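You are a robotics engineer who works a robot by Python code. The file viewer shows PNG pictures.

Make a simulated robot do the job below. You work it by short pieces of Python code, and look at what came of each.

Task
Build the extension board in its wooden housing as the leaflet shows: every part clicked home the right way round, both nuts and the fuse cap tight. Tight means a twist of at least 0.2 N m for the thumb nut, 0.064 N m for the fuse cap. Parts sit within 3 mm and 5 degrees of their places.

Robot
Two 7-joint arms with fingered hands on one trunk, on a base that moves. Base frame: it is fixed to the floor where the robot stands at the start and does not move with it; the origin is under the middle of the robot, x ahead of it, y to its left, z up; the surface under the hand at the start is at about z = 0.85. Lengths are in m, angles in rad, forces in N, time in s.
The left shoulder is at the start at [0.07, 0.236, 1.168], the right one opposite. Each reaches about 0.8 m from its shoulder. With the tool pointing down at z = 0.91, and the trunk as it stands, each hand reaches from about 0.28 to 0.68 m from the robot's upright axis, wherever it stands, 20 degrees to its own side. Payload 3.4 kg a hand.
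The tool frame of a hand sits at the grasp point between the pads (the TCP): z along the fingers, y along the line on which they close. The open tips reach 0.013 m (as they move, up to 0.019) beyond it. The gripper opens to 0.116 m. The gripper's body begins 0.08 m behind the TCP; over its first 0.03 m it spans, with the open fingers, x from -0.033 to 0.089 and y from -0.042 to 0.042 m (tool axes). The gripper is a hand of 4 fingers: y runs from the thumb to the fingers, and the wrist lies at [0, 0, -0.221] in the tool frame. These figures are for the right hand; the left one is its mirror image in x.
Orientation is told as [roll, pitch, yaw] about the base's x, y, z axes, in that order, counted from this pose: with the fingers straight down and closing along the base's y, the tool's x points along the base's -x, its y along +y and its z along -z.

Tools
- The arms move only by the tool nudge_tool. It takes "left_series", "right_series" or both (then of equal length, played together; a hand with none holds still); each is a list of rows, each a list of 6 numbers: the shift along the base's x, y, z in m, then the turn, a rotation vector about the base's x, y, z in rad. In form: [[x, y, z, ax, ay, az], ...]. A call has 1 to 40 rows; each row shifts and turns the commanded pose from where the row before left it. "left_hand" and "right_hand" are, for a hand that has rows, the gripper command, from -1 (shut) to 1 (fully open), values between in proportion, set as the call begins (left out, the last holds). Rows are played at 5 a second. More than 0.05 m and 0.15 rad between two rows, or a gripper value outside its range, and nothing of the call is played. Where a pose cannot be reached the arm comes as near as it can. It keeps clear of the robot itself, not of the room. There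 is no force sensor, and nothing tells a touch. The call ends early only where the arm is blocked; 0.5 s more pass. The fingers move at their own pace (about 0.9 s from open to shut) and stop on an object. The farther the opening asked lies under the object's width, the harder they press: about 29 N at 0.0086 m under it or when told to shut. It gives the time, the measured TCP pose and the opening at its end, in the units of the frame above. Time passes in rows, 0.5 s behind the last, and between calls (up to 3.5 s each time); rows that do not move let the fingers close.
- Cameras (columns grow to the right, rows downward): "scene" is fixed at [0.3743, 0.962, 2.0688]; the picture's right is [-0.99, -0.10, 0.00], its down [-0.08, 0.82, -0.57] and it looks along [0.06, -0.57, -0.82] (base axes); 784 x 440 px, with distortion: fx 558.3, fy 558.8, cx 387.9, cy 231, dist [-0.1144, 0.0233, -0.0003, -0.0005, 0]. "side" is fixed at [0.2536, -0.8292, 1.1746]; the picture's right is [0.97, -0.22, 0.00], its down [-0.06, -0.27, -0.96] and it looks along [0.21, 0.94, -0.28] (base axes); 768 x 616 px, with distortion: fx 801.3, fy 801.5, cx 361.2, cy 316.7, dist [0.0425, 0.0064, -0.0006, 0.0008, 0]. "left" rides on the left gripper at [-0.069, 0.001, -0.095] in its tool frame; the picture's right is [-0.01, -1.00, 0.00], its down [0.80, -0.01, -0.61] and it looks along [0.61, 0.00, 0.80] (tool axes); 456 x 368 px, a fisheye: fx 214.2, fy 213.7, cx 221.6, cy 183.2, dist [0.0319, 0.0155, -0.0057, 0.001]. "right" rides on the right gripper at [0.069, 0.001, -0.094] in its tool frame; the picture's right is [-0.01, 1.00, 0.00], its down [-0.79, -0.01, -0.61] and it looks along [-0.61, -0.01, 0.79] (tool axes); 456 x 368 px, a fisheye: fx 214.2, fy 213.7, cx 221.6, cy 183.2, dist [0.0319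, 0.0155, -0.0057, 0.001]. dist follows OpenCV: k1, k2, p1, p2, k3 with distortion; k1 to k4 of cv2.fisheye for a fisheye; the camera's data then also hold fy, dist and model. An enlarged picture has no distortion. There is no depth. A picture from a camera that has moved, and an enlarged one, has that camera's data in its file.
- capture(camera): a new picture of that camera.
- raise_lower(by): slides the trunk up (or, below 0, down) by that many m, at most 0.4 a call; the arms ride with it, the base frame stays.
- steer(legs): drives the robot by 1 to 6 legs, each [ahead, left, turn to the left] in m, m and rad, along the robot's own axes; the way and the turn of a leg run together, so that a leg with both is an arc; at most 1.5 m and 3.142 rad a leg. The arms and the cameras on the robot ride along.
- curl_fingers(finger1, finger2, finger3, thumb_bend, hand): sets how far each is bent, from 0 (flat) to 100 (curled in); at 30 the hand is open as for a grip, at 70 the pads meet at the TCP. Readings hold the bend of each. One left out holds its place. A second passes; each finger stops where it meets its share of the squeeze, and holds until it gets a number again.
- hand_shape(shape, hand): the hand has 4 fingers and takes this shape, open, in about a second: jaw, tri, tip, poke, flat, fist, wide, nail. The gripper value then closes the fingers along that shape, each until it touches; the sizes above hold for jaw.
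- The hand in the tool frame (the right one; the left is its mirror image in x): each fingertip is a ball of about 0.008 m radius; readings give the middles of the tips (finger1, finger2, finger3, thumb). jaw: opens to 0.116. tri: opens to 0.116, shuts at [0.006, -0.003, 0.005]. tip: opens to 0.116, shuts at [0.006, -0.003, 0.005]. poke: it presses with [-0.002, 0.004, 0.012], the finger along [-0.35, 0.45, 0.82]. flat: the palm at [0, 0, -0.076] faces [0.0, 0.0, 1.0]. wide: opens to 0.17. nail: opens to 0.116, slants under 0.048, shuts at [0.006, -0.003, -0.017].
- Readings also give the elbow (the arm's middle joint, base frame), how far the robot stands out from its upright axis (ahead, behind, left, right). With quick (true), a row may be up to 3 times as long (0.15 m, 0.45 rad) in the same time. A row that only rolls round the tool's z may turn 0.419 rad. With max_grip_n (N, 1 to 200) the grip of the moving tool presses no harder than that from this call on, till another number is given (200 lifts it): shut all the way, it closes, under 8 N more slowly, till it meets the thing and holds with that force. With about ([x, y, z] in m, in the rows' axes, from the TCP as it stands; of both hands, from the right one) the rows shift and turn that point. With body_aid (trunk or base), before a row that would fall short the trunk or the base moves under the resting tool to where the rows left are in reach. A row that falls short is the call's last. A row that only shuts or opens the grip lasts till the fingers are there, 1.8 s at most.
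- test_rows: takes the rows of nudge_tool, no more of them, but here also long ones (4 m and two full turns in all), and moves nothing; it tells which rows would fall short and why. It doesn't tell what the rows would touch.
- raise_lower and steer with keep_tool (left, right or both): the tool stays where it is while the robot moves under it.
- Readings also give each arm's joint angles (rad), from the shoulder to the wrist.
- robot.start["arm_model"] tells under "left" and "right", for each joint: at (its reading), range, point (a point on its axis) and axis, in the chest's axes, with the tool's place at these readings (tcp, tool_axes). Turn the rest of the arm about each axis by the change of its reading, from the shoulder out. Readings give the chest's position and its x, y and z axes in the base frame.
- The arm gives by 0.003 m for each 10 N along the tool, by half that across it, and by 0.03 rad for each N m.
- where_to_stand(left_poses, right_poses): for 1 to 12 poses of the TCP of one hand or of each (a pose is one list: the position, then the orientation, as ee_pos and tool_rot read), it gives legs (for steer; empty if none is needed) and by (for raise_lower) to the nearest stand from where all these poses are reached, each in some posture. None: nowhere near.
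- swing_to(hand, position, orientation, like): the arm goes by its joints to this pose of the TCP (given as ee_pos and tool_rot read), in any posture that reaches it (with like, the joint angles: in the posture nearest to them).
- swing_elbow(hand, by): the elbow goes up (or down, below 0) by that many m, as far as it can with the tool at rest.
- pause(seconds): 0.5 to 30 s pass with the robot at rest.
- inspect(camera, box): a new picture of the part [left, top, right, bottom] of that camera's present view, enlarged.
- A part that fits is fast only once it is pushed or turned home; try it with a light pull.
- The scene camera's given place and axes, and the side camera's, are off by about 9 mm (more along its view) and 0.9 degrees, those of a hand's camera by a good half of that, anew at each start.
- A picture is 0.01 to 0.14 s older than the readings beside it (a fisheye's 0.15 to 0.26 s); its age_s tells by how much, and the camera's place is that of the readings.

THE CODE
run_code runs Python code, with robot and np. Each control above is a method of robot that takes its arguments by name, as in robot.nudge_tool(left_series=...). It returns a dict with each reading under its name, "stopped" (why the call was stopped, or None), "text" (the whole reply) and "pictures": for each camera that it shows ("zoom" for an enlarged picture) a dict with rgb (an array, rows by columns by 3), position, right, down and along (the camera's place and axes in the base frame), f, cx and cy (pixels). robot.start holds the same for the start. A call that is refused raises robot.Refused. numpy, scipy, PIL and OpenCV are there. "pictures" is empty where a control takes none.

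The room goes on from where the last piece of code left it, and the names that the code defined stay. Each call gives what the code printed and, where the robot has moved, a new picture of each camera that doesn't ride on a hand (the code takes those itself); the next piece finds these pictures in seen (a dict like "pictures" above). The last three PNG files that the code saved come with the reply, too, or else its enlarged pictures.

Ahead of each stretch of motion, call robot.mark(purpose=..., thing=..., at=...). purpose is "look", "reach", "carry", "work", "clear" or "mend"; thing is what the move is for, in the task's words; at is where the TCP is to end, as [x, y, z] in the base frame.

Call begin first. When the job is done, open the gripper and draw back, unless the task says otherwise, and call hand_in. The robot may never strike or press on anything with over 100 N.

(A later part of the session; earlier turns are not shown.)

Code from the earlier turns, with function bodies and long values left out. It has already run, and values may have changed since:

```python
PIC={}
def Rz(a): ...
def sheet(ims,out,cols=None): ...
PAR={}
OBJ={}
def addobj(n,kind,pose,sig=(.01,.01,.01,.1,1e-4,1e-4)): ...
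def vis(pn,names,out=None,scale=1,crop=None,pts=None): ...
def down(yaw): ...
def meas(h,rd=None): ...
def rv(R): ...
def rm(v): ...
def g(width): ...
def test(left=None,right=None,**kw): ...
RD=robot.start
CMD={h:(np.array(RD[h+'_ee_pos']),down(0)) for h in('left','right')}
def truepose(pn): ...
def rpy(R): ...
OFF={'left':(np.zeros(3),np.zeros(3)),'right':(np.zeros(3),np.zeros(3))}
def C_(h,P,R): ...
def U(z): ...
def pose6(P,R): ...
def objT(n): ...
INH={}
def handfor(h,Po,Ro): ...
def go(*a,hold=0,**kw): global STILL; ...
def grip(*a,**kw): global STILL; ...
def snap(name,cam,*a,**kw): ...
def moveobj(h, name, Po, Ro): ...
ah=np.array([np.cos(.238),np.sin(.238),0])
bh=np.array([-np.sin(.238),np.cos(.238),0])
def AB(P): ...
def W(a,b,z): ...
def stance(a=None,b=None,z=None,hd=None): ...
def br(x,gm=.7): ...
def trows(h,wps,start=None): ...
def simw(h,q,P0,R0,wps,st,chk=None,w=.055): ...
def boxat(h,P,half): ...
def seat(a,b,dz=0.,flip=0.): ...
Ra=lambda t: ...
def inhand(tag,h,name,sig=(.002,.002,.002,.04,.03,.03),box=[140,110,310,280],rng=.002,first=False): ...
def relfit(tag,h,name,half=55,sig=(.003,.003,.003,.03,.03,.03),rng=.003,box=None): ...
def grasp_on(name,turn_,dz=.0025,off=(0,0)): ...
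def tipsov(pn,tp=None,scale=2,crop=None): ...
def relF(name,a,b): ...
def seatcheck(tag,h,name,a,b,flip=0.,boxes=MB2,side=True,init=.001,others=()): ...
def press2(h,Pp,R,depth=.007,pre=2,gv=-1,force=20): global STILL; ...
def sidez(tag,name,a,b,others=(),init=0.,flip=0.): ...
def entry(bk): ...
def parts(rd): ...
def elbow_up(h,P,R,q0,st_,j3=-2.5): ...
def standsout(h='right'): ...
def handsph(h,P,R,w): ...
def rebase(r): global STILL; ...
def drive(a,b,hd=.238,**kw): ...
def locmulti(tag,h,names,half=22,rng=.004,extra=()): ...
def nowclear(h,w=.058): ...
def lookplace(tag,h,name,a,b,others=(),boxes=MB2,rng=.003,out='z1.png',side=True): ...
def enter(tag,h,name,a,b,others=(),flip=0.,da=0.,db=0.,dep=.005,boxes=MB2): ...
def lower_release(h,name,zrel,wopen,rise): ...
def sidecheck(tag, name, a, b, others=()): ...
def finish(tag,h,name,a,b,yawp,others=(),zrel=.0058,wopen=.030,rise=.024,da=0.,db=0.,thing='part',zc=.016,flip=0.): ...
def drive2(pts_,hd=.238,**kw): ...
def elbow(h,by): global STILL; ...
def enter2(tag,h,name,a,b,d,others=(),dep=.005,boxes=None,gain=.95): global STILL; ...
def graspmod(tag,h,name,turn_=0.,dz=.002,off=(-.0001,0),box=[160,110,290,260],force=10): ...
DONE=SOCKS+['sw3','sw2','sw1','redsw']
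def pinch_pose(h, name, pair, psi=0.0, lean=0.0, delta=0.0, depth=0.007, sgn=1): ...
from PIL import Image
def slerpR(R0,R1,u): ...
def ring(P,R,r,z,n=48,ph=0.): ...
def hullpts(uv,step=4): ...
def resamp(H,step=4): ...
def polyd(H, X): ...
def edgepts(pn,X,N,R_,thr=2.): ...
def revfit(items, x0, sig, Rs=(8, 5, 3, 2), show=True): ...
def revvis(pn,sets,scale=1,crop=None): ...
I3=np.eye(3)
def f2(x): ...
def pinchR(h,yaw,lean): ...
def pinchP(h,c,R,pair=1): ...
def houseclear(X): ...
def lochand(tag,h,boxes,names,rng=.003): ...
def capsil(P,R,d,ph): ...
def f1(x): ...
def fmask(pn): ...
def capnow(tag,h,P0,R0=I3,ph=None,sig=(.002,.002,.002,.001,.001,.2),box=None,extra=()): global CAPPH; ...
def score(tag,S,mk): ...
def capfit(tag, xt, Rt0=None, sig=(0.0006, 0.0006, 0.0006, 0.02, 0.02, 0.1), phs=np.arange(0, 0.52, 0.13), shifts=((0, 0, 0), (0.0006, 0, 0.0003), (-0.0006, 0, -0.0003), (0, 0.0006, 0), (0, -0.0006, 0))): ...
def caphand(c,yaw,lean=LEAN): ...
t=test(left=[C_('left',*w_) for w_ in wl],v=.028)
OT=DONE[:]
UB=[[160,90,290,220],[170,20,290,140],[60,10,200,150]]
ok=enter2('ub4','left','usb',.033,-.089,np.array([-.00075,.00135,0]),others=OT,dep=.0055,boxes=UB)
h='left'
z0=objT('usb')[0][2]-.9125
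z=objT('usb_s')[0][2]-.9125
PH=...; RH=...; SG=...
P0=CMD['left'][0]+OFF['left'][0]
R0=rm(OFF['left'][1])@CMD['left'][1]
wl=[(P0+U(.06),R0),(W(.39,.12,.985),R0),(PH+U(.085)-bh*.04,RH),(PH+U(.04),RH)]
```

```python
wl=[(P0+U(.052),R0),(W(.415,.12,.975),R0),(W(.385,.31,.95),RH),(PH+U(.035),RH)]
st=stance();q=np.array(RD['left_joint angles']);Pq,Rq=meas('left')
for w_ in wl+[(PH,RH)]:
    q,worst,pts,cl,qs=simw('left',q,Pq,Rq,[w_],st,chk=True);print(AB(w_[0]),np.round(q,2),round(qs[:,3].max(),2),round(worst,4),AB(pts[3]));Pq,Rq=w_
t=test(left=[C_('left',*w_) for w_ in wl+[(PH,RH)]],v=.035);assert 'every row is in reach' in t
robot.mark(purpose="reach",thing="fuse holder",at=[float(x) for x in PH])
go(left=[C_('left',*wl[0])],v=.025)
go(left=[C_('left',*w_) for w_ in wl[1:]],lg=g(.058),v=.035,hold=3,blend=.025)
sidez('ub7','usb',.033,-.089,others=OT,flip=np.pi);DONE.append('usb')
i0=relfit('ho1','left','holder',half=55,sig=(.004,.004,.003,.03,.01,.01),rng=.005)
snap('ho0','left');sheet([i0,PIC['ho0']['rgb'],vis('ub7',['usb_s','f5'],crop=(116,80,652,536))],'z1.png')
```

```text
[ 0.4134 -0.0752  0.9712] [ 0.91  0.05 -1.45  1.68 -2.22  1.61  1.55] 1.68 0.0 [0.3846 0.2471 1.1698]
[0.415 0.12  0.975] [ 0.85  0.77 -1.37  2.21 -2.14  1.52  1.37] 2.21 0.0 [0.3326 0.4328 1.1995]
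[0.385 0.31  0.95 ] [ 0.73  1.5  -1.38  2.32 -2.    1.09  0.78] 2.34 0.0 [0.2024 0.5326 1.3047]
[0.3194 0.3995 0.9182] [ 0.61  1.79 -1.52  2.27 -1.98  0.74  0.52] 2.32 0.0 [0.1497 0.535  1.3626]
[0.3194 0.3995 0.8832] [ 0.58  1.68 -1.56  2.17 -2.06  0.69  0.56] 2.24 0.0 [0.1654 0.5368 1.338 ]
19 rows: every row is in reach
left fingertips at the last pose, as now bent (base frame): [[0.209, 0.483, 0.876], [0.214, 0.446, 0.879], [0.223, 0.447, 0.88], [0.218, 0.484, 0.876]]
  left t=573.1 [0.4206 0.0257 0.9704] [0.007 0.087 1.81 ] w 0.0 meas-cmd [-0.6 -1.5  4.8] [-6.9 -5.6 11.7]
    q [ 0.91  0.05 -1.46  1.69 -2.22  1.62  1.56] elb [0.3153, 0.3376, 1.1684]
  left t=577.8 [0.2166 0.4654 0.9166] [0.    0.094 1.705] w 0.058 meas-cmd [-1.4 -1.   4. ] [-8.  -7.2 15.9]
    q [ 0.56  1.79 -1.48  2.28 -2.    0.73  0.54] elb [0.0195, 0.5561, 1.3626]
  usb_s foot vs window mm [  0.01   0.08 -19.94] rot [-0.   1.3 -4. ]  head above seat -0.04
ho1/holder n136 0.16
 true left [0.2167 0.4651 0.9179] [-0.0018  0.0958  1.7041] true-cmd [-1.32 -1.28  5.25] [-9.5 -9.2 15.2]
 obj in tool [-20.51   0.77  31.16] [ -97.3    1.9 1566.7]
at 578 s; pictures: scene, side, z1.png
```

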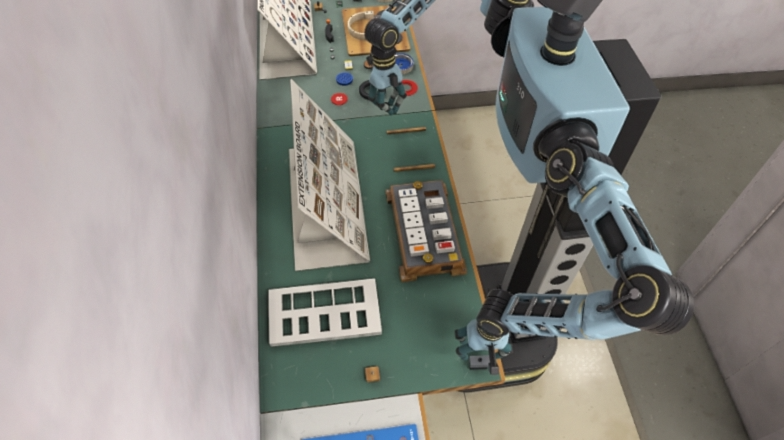

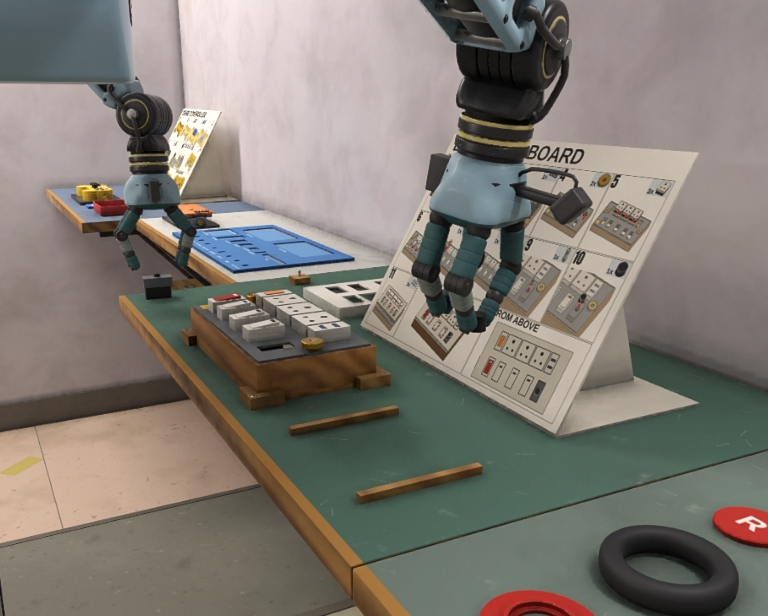

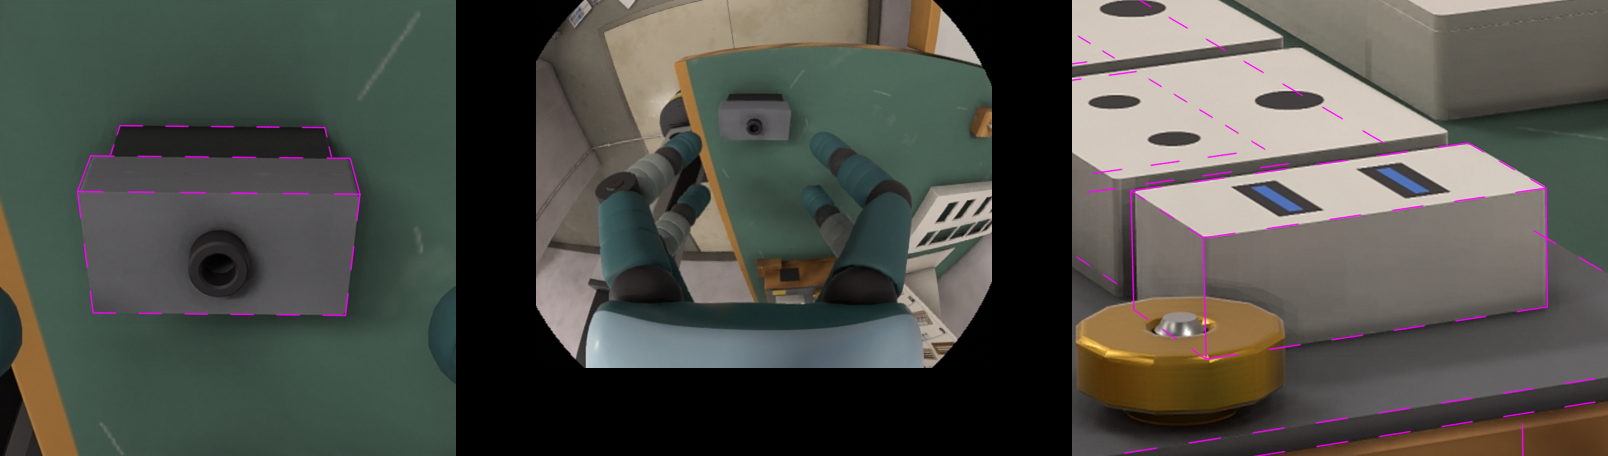

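```python
PH,RH=pinch_pose('left','holder',1,lean=-.095,depth=.0078,sgn=SG)
go(left=[C_('left',PH,RH)],v=.01,hold=3)
i0=relfit('ho2','left','holder',box=[160,90,290,220],sig=(.002,.002,.0015,.02,.008,.008))
Pt,Rt=truepose('ho2');P2,R2=pinch_pose('left','holder',1,lean=-.095,depth=.0078,sgn=SG);err=P2-Pt;print('err',np.round(Rt.T@err*1000,2),np.round(rv(R2@Rt.T)*1000))
assert np.abs(err).max()<.0025
go(left=[(CMD['left'][0]+err*.9,None)],lg=-1,force=14,hold=5,v=.002)
i1=inhand('ho3','left','holder',box=[160,90,290,220],first=True)
robot.mark(purpose="carry",thing="fuse holder",at=[float(x) for x in seat(-.033,-.106,.012)[0]])
go(left=[(CMD['left'][0]+U(.014),None)],v=.007,hold=2)
i2=inhand('ho4','left','holder',box=[160,90,290,220]);sheet([i0,i1,i2],'z1.png')
```

```text
left t=579.6 [0.2168 0.4642 0.8818] [0.    0.094 1.697] w 0.058 meas-cmd [-0.5 -1.   3.7] [-10.6  -5.3  11.9]
    q [ 0.52  1.68 -1.51  2.18 -2.08  0.69  0.58] elb [0.0339, 0.5674, 1.339]
ho2/holder n116 0.27
 true left [0.217  0.4638 0.8814] [0.0012 0.0964 1.6971] true-cmd [-0.37 -1.38  3.32] [-13.1  -4.4  11.9]
 obj in tool [-19.13   1.94  -4.28] [ -97.     6.9 1578.5]
err [-0.87  1.82 -0.97] [ 3. -6.  8.]
  left t=582.5 [0.214  0.4639 0.8824] [0.    0.094 1.697] w 0.0256 meas-cmd [-1.6 -1.9  3.5] [-10.6  -5.3  11.9]
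    q [ 0.52  1.69 -1.52  2.18 -2.08  0.68  0.58] elb [0.0352, 0.5623, 1.3385]
ho3/holder n135 0.25
 in hand [-20.29   0.48  -3.56] [   87.4     8.2 -1570.7]
   tips [[-0.0185, 0.0285, 0.0044], [0.0186, 0.0053, 0.004], [0.0191, -0.0052, 0.0039], [-0.0194, -0.0255, 0.0048]] 0.0256
  left t=583.7 [0.2139 0.4645 0.8977] [0.    0.094 1.697] w 0.0255 meas-cmd [-1.7 -1.3  4.8] [-10.6  -5.3  11.9]
    q [ 0.53  1.73 -1.5   2.23 -2.05  0.7   0.56] elb [0.0276, 0.5624, 1.3468]
ho4/holder n134 0.25
 in hand [-20.28   0.98  -3.88] [   87.1    18.9 -1569.7]
   tips [[-0.0185, 0.0285, 0.0044], [0.0186, 0.0053, 0.004], [0.0191, -0.0052, 0.0039], [-0.0194, -0.0255, 0.0048]] 0.0255
at 584 s; pictures: scene, side, z1.png
```

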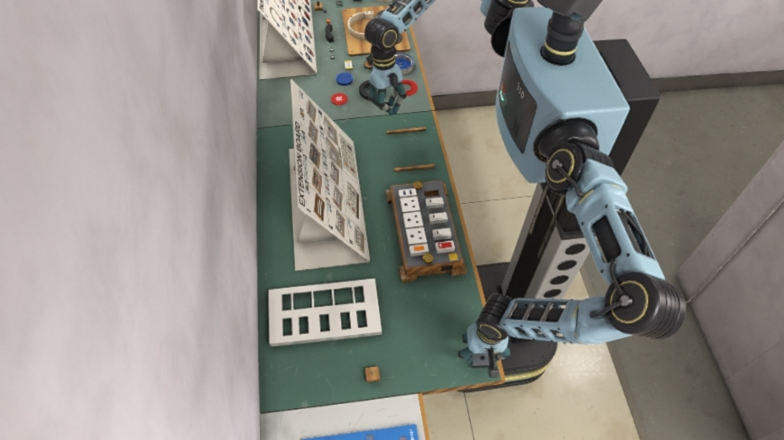

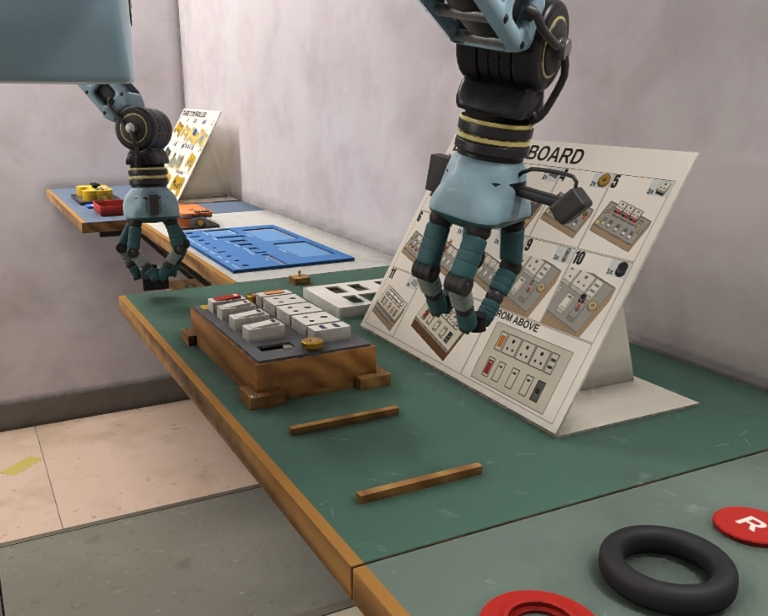

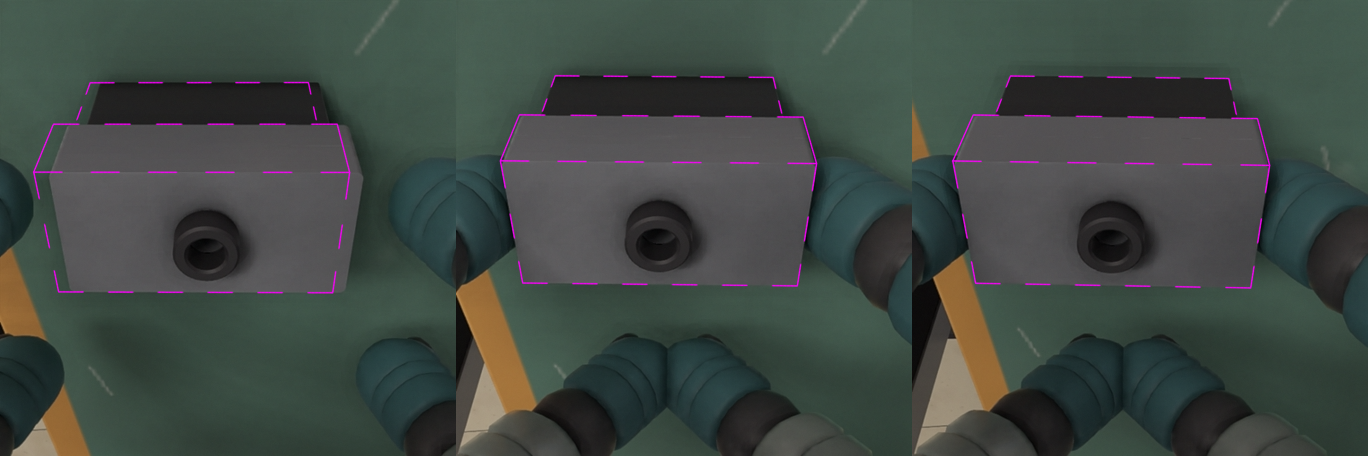

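```python
snap('ho5','left',box=[195,135,245,185]);Po,Ro=objT('holder')
def fb(x): return np.r_[ring(Po+Ro@np.r_[x[:2],0],Ro,x[2],0),ring(Po+Ro@np.r_[x[:2],0],Ro,x[2],x[3]-.0004),ring(Po+Ro@np.r_[x[:2],0],Ro,x[2]-.0004,x[3])]
def fh(x): return ring(Po+Ro@np.r_[x[:2],0],Ro,x[4],x[3])
xb=revfit([('ho5',fb,None,.5),('ho5',fh,None,.5)],[0,0,.005,.0045,.003],[.001,.001,.001,.002,.001],Rs=(14,8,5,3));print(np.round(xb*1000,2))
a=revvis('ho5',[fb(xb),fh(xb)],2);Image.fromarray(np.clip(a*2.2,0,255).astype(np.uint8)).save('z2.png')
fl=[f for f in (0,np.pi) if abs(rpy(handfor('left',*seat(-.033,-.089,0,f))[1])[2]-1.8)<.3][0];FLH=fl
Pu,Ru=handfor('left',*seat(-.033,-.089,.045,fl));print(fl,AB(Pu),rpy(Ru))
P0=CMD['left'][0]+OFF['left'][0];R0=rm(OFF['left'][1])@CMD['left'][1]
wl=[(P0+U(.03)+ah*.015,R0),(W(.40,.30,.965),Ru),(W(.405,.12,.985),Ru),(Pu+U(.022)+bh*.02+ah*.005,Ru),(Pu,Ru)]
st=stance();q=np.array(RD['left_joint angles']);Pq,Rq=meas('left')
for w_ in wl:
    q,worst,pts,cl,qs=simw('left',q,Pq,Rq,[w_],st,chk=True);print(AB(w_[0]),np.round(q,2),round(qs[:,3].max(),2),round(worst,4),AB(pts[3]));Pq,Rq=w_
t=test(left=[C_('left',*w_) for w_ in wl],v=.028);assert 'every row is in reach' in t
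go(left=[C_('left',*w_) for w_ in wl],v=.028,hold=4,blend=.02)
OT=DONE[:]
UB=[[160,90,290,220],[160,20,290,140],[250,10,400,160]]
d,e=lookplace('ho6','left','holder',-.033,-.089,others=OT,boxes=UB,rng=.006)
```

```text
revfit [('ho5', 181, 0.91), ('ho5', 94, 0.5)] +- [0.01 0.01 0.01 0.02 0.01]
[-0.03  0.21  5.09  4.38  2.92]
3.141592653589793 [ 0.3483 -0.0774  0.9554] [0.019  0.0871 1.8126]
[0.3337 0.4006 0.9262] [ 0.58  1.78 -1.43  2.26 -1.92  0.78  0.49] 2.26 0.0 [0.1533 0.5373 1.3613]
[0.4   0.3   0.965] [ 0.72  1.44 -1.27  2.31 -1.96  1.19  0.91] 2.32 0.0 [0.2136 0.5314 1.2933]
[0.405 0.12  0.985] [ 0.82  0.76 -1.32  2.25 -2.13  1.58  1.39] 2.34 0.0 [0.3293 0.4331 1.1929]
[ 0.3533 -0.0574  0.9774] [ 0.82  0.1  -1.47  1.9  -2.28  1.71  1.68] 2.24 0.0 [0.3682 0.2625 1.149 ]
[ 0.3483 -0.0774  0.9554] [ 0.79  0.03 -1.52  1.8  -2.32  1.65  1.68] 1.87 0.0 [0.3624 0.2448 1.1437]
22 rows: every row is in reach
left fingertips at the last pose, as now bent (base frame): [[0.324, 0.018, 0.95], [0.356, -0.013, 0.954], [0.366, -0.01, 0.953], [0.377, 0.031, 0.95]]
  left t=589.7 [0.3566 0.0069 0.9557] [0.019 0.084 1.815] w 0.0252 meas-cmd [-0.5 -1.4  3.6] [-10.   -3.6  14.3]
    q [ 0.82  0.03 -1.54  1.81 -2.31  1.65  1.7 ] elb [0.2983, 0.3259, 1.15]
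 fit [0.15 0.06 0.15 0.2  0.37 0.39 0.05 0.35 0.06 0.38 0.26]
 true left [0.3564 0.0049 0.9567] [0.0189 0.0895 1.8132] true-cmd [-0.68 -3.4   4.68] [-15.3  -5.   12.5]
ho6a/holder n142 0.23; ho6b/holder n87 0.19
 in hand [-20.22   0.9   -3.62] [   87.     17.7 -1570.6]
  holder in housing frame mm [-33.81 -89.86  64.05] rot mrad [    2.5    -1.2 -3137.5] +- [0.05 0.06 0.11 1.86 1.25 2.49]
  holder foot vs window mm [-0.77 -2.06 26.15] rot [ 2.5 -1.2  1.3]  head above seat 46.05
at 590 s; pictures: scene, side, z2.png, z1.png
```

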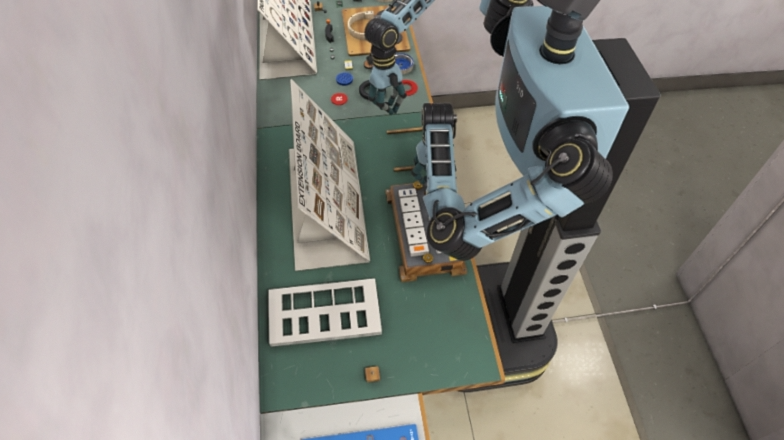

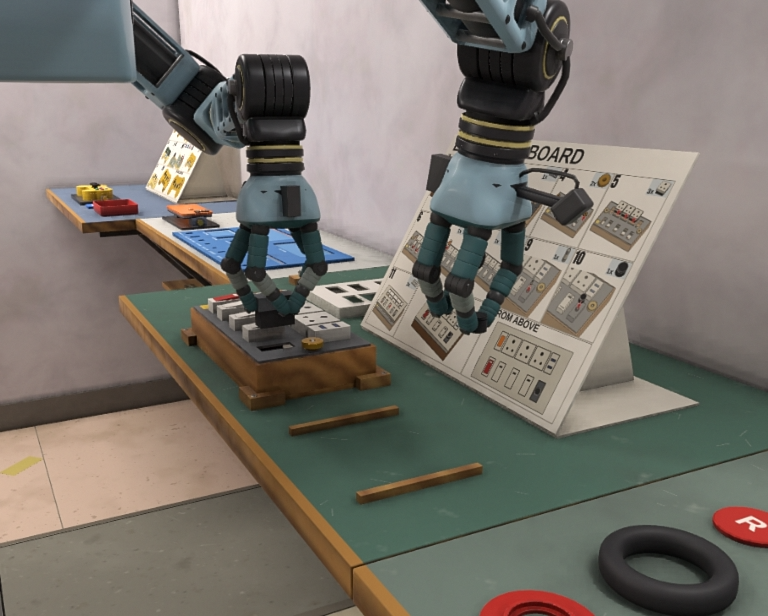

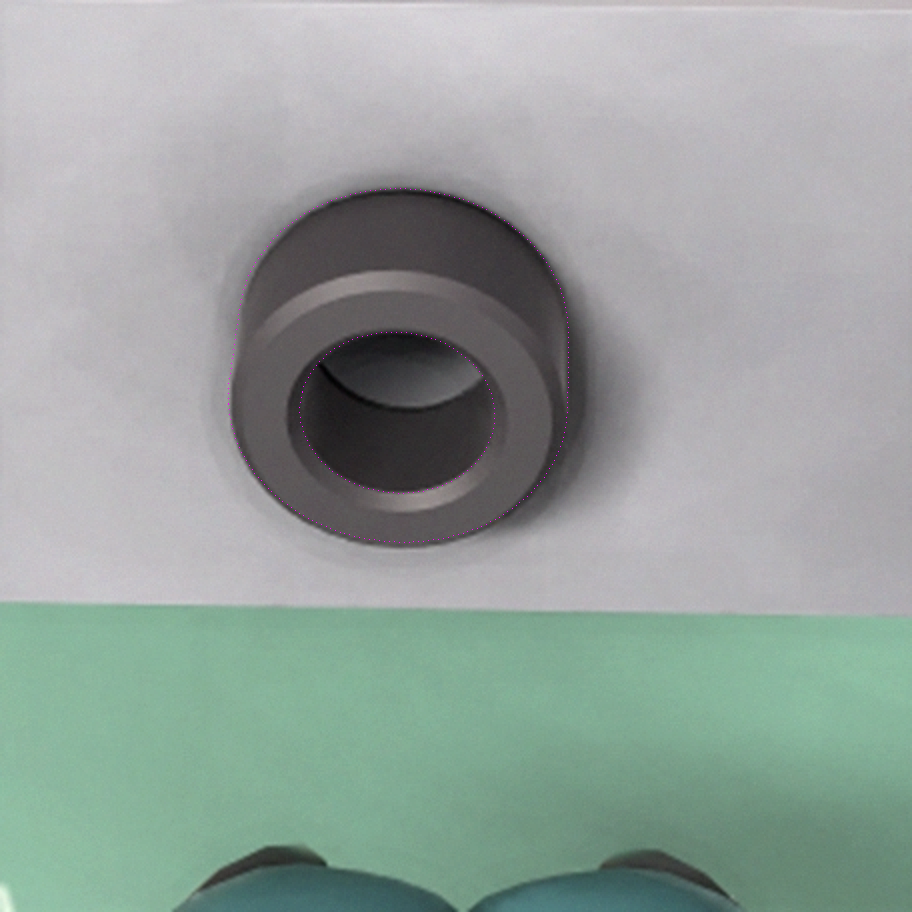

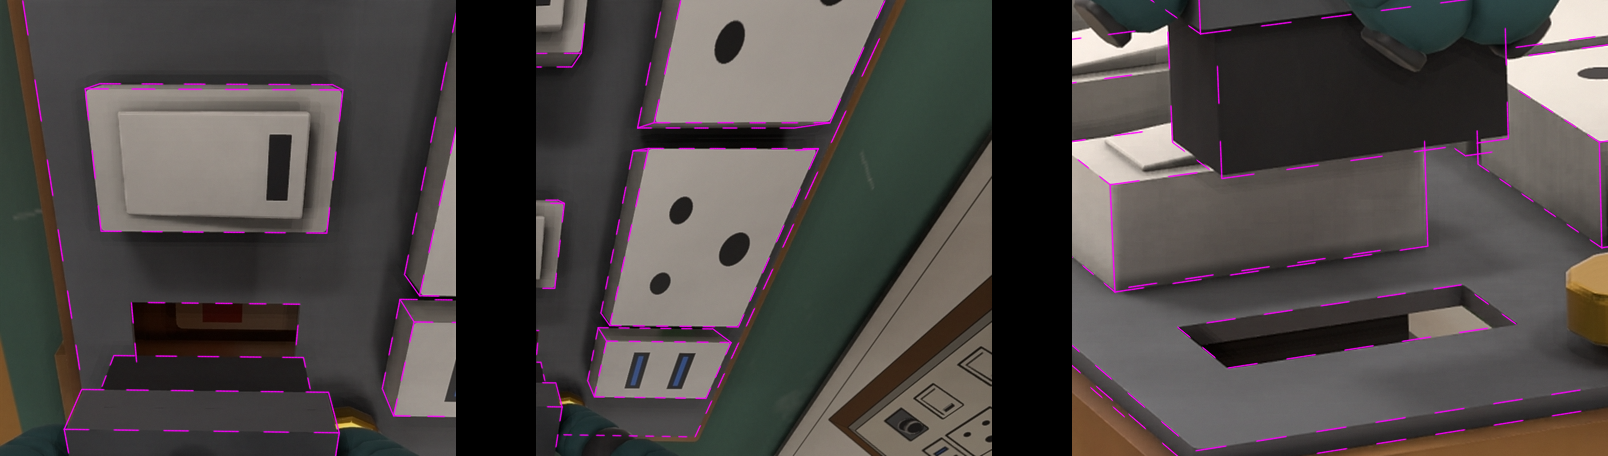

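```python
go(left=[moveobj('left','holder',*seat(-.033,-.089,.0228,FLH))],v=.007,hold=4)
d,e=lookplace('ho7','left','holder',-.033,-.089,others=OT,boxes=UB,rng=.002)
x=sidecheck('ho7s','holder',-.033,-.089,others=OT)
```

```text
left t=591.7 [0.3555 0.0086 0.9332] [0.019 0.084 1.815] w 0.0251 meas-cmd [-1.8 -1.8  4.4] [-12.8  -3.1  15.6]
    q [ 0.79  0.04 -1.57  1.77 -2.34  1.59  1.68] elb [0.2959, 0.3303, 1.1432]
 fit [0.21 0.11 0.23 0.31 0.49 0.33 0.21 0.33 0.09 0.31 0.24]
 true left [0.3564 0.0072 0.9336] [0.018  0.0894 1.8136] true-cmd [-0.91 -3.19  4.83] [-17.7  -5.3  14.3]
ho7a/holder n129 0.31; ho7b/holder n83 0.29
 in hand [-20.24   0.4   -3.63] [   87.2    17.2 -1579. ]
  holder in housing frame mm [-32.78 -87.59  40.91] rot mrad [    2.     -1.5 -3128.7] +- [0.06 0.08 0.13 2.03 1.27 2.92]
  holder foot vs window mm [0.25 0.23 3.01] rot [ 2.  -1.5 10.1]  head above seat 22.91
  side cam foot [0.06 0.07 3.06] frame shift [ 0.11 -0.02 -0.08]
at 592 s; pictures: scene, side, z1.png
```

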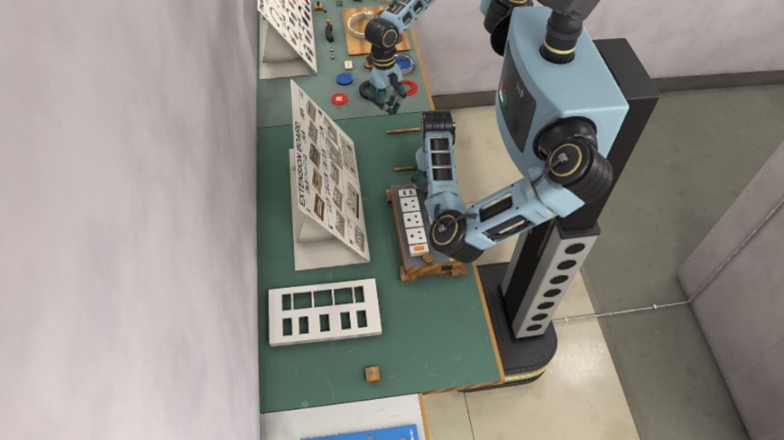

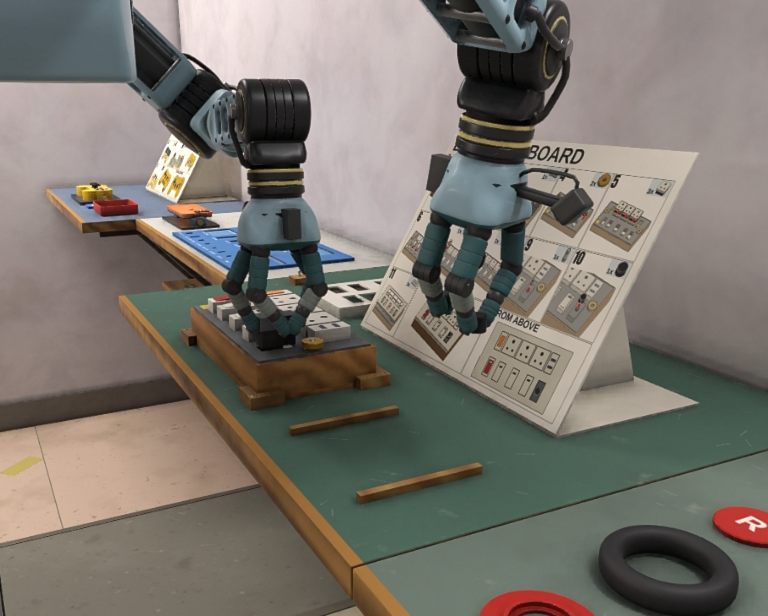

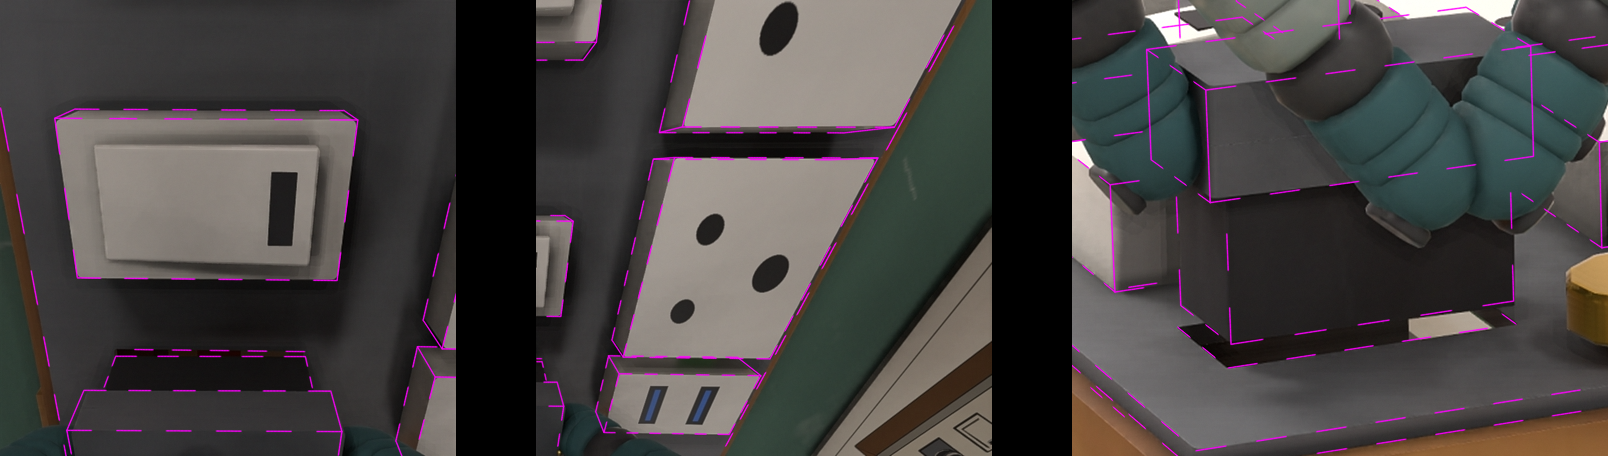

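```python
ok=enter2('ho8','left','holder',-.033,-.089,np.array([.0003,.0002,0]),others=OT,dep=.0063,boxes=UB);print(ok)
x=sidecheck('ho8s','holder',-.033,-.089,others=OT)
if ok:
    h='left';z0=objT('holder')[0][2]-.9125
    go(left=[(CMD[h][0]-U(z0-.0128),None)],v=.004)
    robot.mark(purpose="work",thing="fuse holder",at=[float(x) for x in seat(-.033,-.106,.018)[0]])
    grip(h,g(.051));INH[h]=None
    go(left=[(CMD[h][0]+U(.018),None)],v=.012)
    sidez('ho9','holder',-.033,-.089,others=OT,init=.0013,flip=FLH);vis('ho9',['holder_s','f5'],'z2.png');print(RD['left_fingertips'])
```

```text
left t=593.3 [0.3558 0.0099 0.9269] [0.018 0.075 1.813] w 0.0251 meas-cmd [-1.3 -0.2  4.4] [-3.8 -1.9 13.7]
 fit [0.18 0.39 0.32 0.42 0.27 0.26 0.18 0.52 0.18]
 true left [0.3557 0.0072 0.9274] [0.0145 0.0879 1.813 ] true-cmd [-1.37 -2.94  4.91] [-15.5  -8.3  13.9]
ho8a/holder n121 0.29; ho8b/holder n68 0.34
 in hand [-20.22  -0.15  -3.52] [   80.3     8.2 -1577.1]
  holder in housing frame mm [-32.91 -87.46  34.6 ] rot mrad [    7.5    -6.8 -3131.7] +- [0.05 0.06 0.11 2.03 1.72 2.67]
  holder foot vs window mm [-0.06  0.16 -3.3 ] rot [ 7.5 -6.8  7.1]  head above seat 16.60
True
  side cam foot [-0.25  0.22 -2.98] frame shift [ 0.08 -0.03 -0.13]
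  left t=594.0 [0.3564 0.008  0.9235] [0.018 0.075 1.813] w 0.0251 meas-cmd [-0.7 -2.1  4.8] [-3.8 -1.9 13.7]
    q [ 0.78  0.04 -1.59  1.74 -2.35  1.57  1.68] elb [0.2918, 0.3267, 1.1398]
  left t=595.3 [0.3567 0.0083 0.9236] [0.018 0.075 1.815] w 0.0531 meas-cmd [-0.4 -1.8  4.9] [-3.8 -1.9 15.7]
  left t=596.5 [0.356  0.0081 0.9407] [0.018 0.075 1.813] w 0.0511 meas-cmd [-1.1 -2.   4. ] [-3.8 -1.9 13.7]
    q [ 0.8   0.04 -1.57  1.77 -2.33  1.61  1.69] elb [0.2967, 0.3229, 1.1417]
  holder_s foot vs window mm [  0.32  -0.01 -18.79] rot [ 0.   4.4 -8.4]  head above seat 1.11
[[-0.0188, 0.034, 0.0047], [0.0188, 0.0327, 0.005], [0.0191, -0.0331, 0.0053], [-0.02, -0.0349, 0.0052]]
at 597 s; pictures: scene, side, z1.png, z2.png
```

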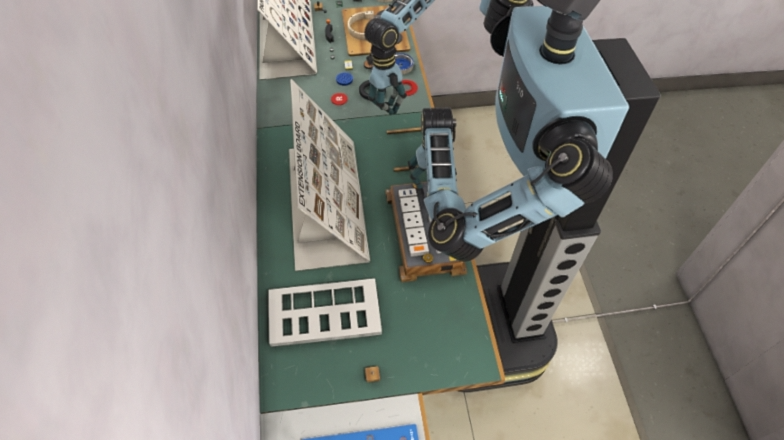

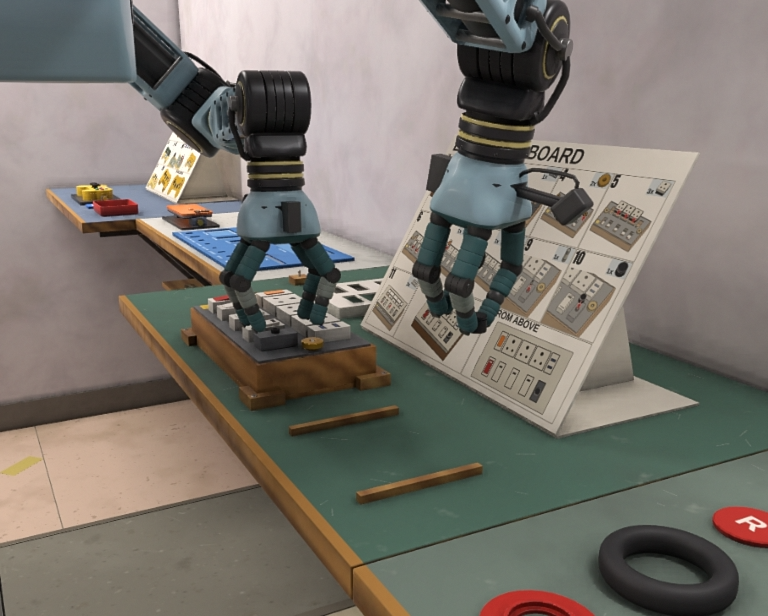

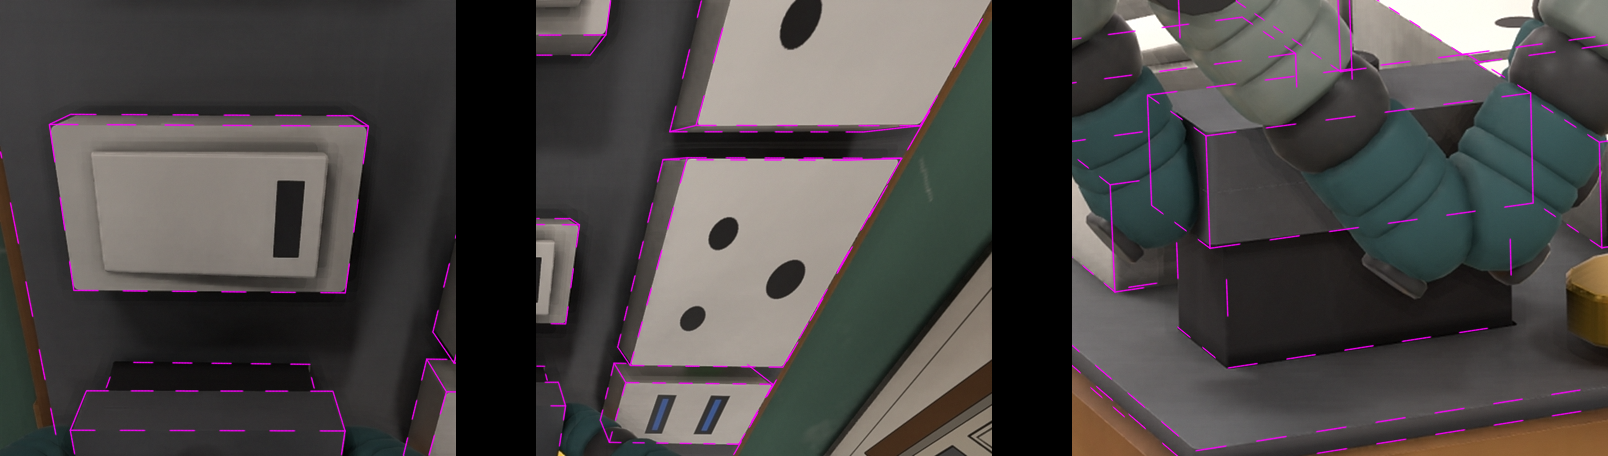

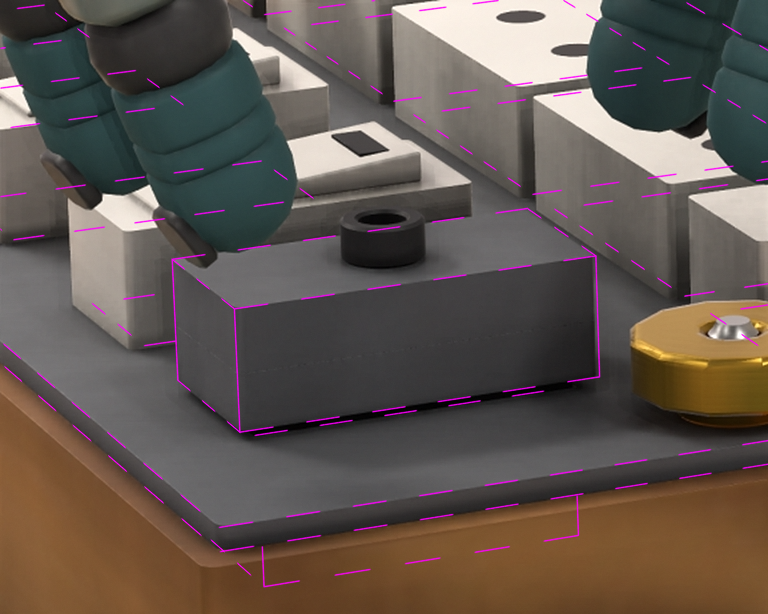

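```python
h='left';Rt=rm(OFF[h][1])@CMD[h][1];c=seat(-.033,-.089,.0136)[0];Pp=c-Rt@np.array([-.019,0,.0045]);print(AB(Pp),AB(CMD[h][0]+OFF[h][0]))
press2(h,Pp,Rt,depth=.0112,pre=3)
sidez('ho10','holder',-.033,-.089,others=OT,flip=FLH);vis('ho10',['holder_s','f5'],'z1.png');print(RD['left_fingertips'])
FU=np.array([.454,.528,.868]);snap('fu1','side',FU,20);snap('fu2','scene',FU,14);sheet([PIC['fu1']['rgb'],PIC['fu2']['rgb']],'z2.png');print(PAR['X:fuse'])
```

```text
[ 0.3475 -0.0754  0.9322] [ 0.3474 -0.0769  0.9416]
  left t=600.4 [0.3572 0.0091 0.9303] [0.011 0.064 1.81 ] w 0.0 meas-cmd [ 0.4 -2.5 14.2] [ 8.5 -6.2 11.1]
  TCP over contact mm -1.9, force about 31 N
  holder_s foot vs window mm [  0.34  -0.03 -20.01] rot [  0.6   5.9 -12. ]  head above seat -0.11
[[-0.0182, 0.0073, 0.005], [0.0189, 0.0052, 0.0043], [0.0194, -0.0041, 0.0048], [-0.019, -0.0025, 0.0018]]
[0.4541 0.5282 0.8721]
at 600 s; pictures: scene, side, z1.png, z2.png
```

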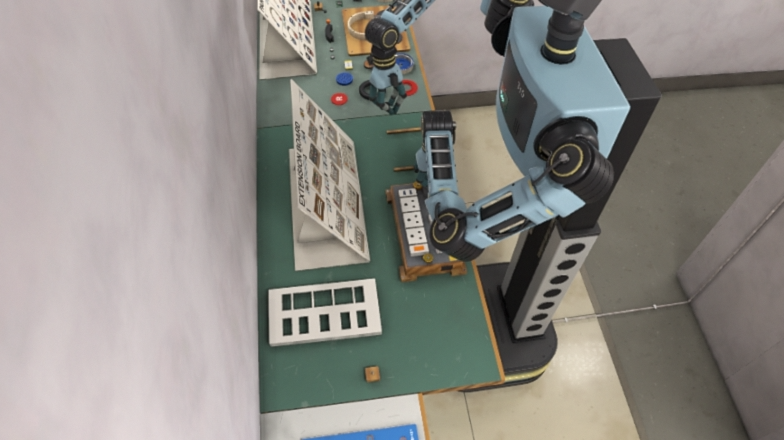

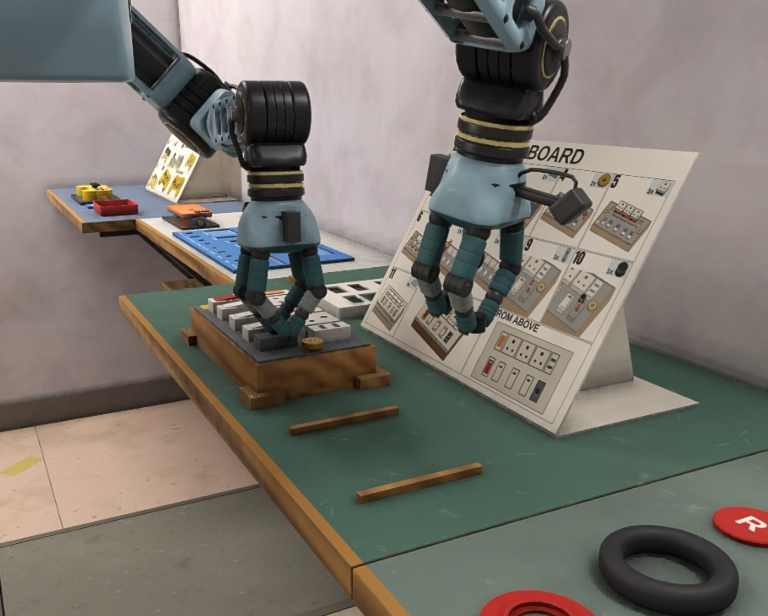

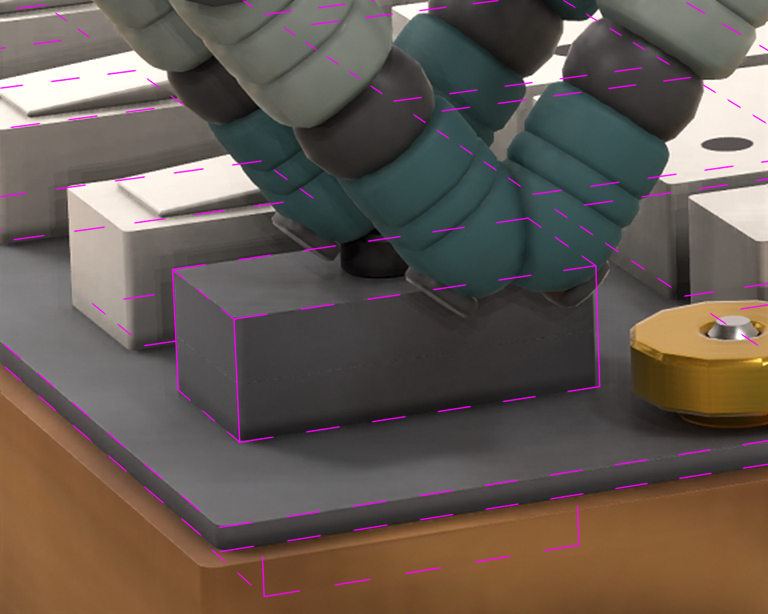

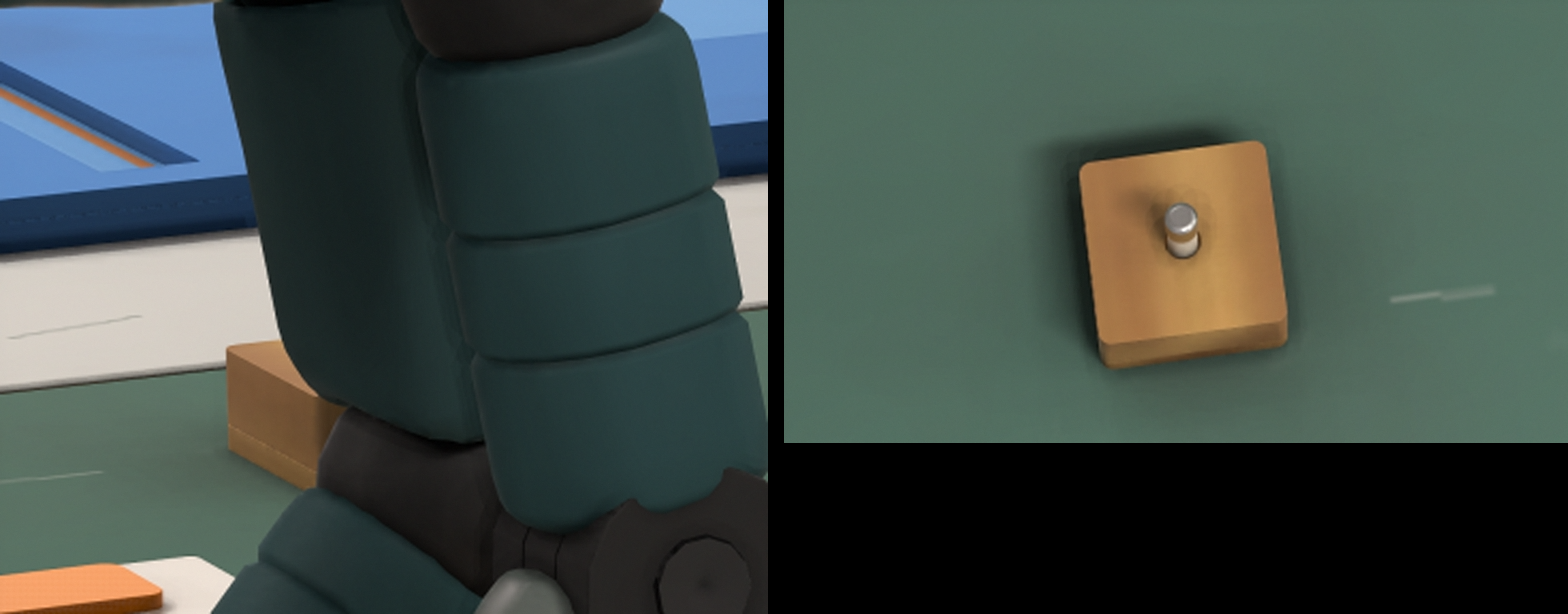

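```python
addobj('holder',OBJ['holder'],pose6(*seat(-.033,-.089,0,FLH)),(.0003,.0003,.0002,.005,.001,.001))
def rbox(P,R,hx,hy,z,r=.002): return np.concatenate([ring(P+R@np.array([sx*(hx-r),sy*(hy-r),0]),R,r,z,16) for sx in(-1,1) for sy in(-1,1)])
def blk(x): P=np.array([x[0],x[1],.8495]);R=Rz(x[2]);return np.r_[rbox(P,R,x[3],x[3],0),rbox(P,R,x[3],x[3],x[4])]
def blkt(x): P=np.array([x[0],x[1],.8495]);R=Rz(x[2]);return rbox(P,R,x[3],x[3],x[4])
def fus(x): P=np.array([x[0]+x[7],x[1]+x[8],.8495]);return np.r_[ring(P,I3,x[6]-.0005,x[5]),ring(P,I3,x[6],x[5]-.0005),ring(P,I3,x[6],x[5]-.005)]
xf=revfit([('lp6',blk,None,1.),('fu2',blk,None,1.5),('fu2',blkt,None,1.),('lp6',fus,lambda X,N:N[:,1]<.3,1.),('fu2',fus,lambda X,N:N[:,1]<.3,1.)],[.4541,.5282,.238,.016,.012,.0228,.0026,0,0],[.002,.002,.1,.002,.002,.002,.0005,.0003,.0003],Rs=(10,6,4,2.5));print(np.round(xf*1000,2))
sheet([revvis('lp6',[blk(xf),fus(xf)],3,crop=(510,40,750,220)),revvis('fu2',[blk(xf),blkt(xf),fus(xf)],2,crop=(270,120,540,390))],'z1.png')
```

```text
revfit [('lp6', 184, 0.29), ('fu2', 258, 0.03), ('fu2', 242, 0.21), ('lp6', 27, 0.47), ('fu2', 25, 0.37)] +- [0.01 0.01 0.67 0.01 0.02 0.06 0.03 0.03 0.05]
[453.6  528.2  236.86  15.04  11.67  22.54   2.43   0.14   0.24]
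at 600 s; pictures: z1.png
```

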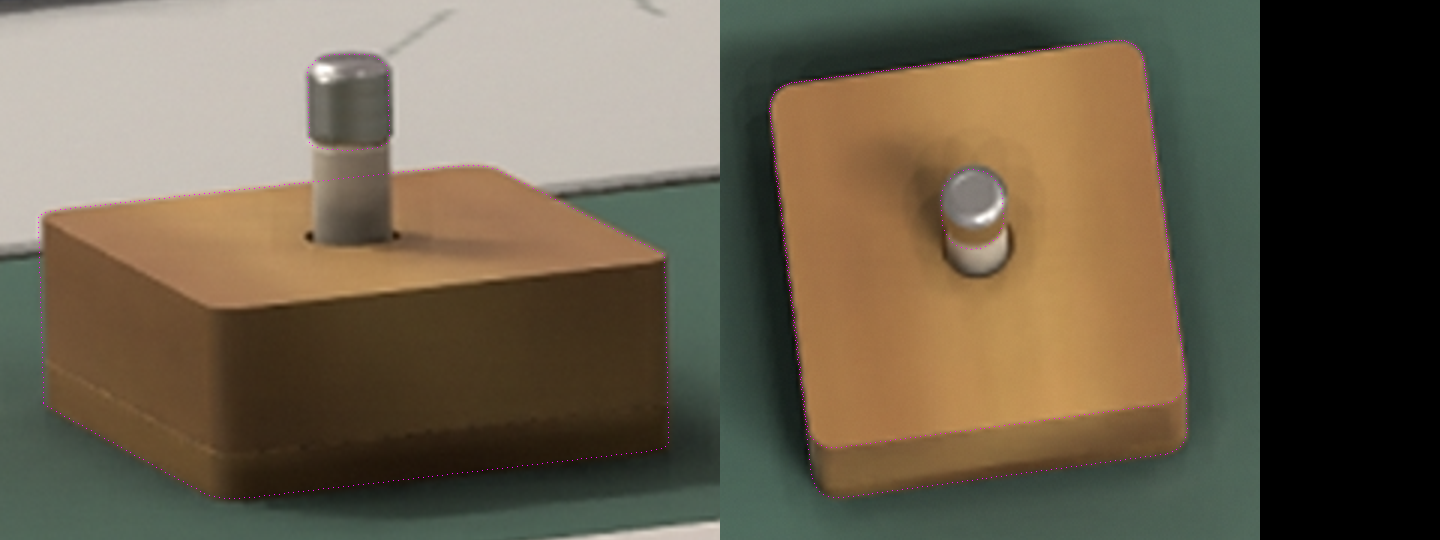

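```python
BLK=xf.copy();FT=np.array([xf[0]+xf[7],xf[1]+xf[8],.8495+xf[5]])
RF=down(.238);PF=pinchP('left',FT-U(.0009),RF);print(AB(PF))
P0=CMD['left'][0]+OFF['left'][0];R0=rm(OFF['left'][1])@CMD['left'][1]
wl=[(P0+U(.055),R0),(W(.42,.12,.98),slerpR(R0,RF,.45)),(PF+U(.07)-bh*.04-ah*.02,RF),(PF+U(.025),RF)]
st=stance();q=np.array(RD['left_joint angles']);Pq,Rq=meas('left')
for w_ in wl+[(PF,RF)]:
    q,worst,pts,cl,qs=simw('left',q,Pq,Rq,[w_],st,chk=True);print(AB(w_[0]),np.round(q,2),round(qs[:,3].max(),2),round(worst,4),AB(pts[3]),min(min(v) for v in cl.values()));Pq,Rq=w_
t=test(left=[C_('left',*w_) for w_ in wl+[(PF,RF)]],v=.035);assert 'every row is in reach' in t
robot.mark(purpose="reach",thing="fuse",at=[float(x) for x in PF])
go(left=[C_('left',*w_) for w_ in wl],lg=g(.018),v=.035,hold=4,blend=.02)
sidez('ho11','holder',-.033,-.089,others=OT,flip=FLH);DONE.append('holder')
snap('fu3','left',box=boxat('left',FT-U(.008),40));snap('fu4','side',FT+U(.008),24)
sheet([revvis('fu3',[blk(BLK),fus(BLK)]),PIC['fu4']['rgb'],vis('ho11',['holder_s','f5'],crop=(116,80,652,536))],'z1.png')
```

```text
[0.5465 0.4066 0.8756]
[ 0.3475 -0.0754  0.976 ] [ 0.84  0.04 -1.51  1.84 -2.28  1.68  1.71] 1.84 0.0 [0.3697 0.2454 1.1551] 164
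[0.42 0.12 0.98] [ 1.01  0.73 -1.49  2.16 -2.05  1.51  0.71] 2.16 0.0 [0.3536 0.4256 1.2211] 119
[0.5265 0.3666 0.9456] [ 1.08  1.18 -1.51  1.76 -1.83  1.22 -0.96] 2.16 0.0 [0.2794 0.5061 1.2783] 110
[0.5465 0.4066 0.9006] [ 1.02  1.11 -1.53  1.5  -1.8   1.11 -1.13] 1.73 0.0 [0.2909 0.4957 1.2623] 189
[0.5465 0.4066 0.8756] [ 0.99  1.06 -1.54  1.43 -1.8   1.06 -1.15] 1.48 0.0 [0.2968 0.4886 1.2515] 189
20 rows: every row is in reach
left fingertips at the last pose, as now bent (base frame): [[0.453, 0.537, 0.87], [0.416, 0.526, 0.871], [0.418, 0.517, 0.871], [0.455, 0.528, 0.873]]
  left t=605.9 [0.4367 0.5273 0.9002] [0.007 0.012 0.236] w 0.0187 meas-cmd [0.1 0.4 4.5] [-11.4   5.   12. ]
    q [ 1.    1.11 -1.49  1.52 -1.82  1.14 -1.13] elb [0.1661, 0.5526, 1.2587]
  holder_s foot vs window mm [  0.09  -0.03 -19.95] rot [ 0.   2.4 -5. ]  head above seat -0.05
at 606 s; pictures: scene, side
```

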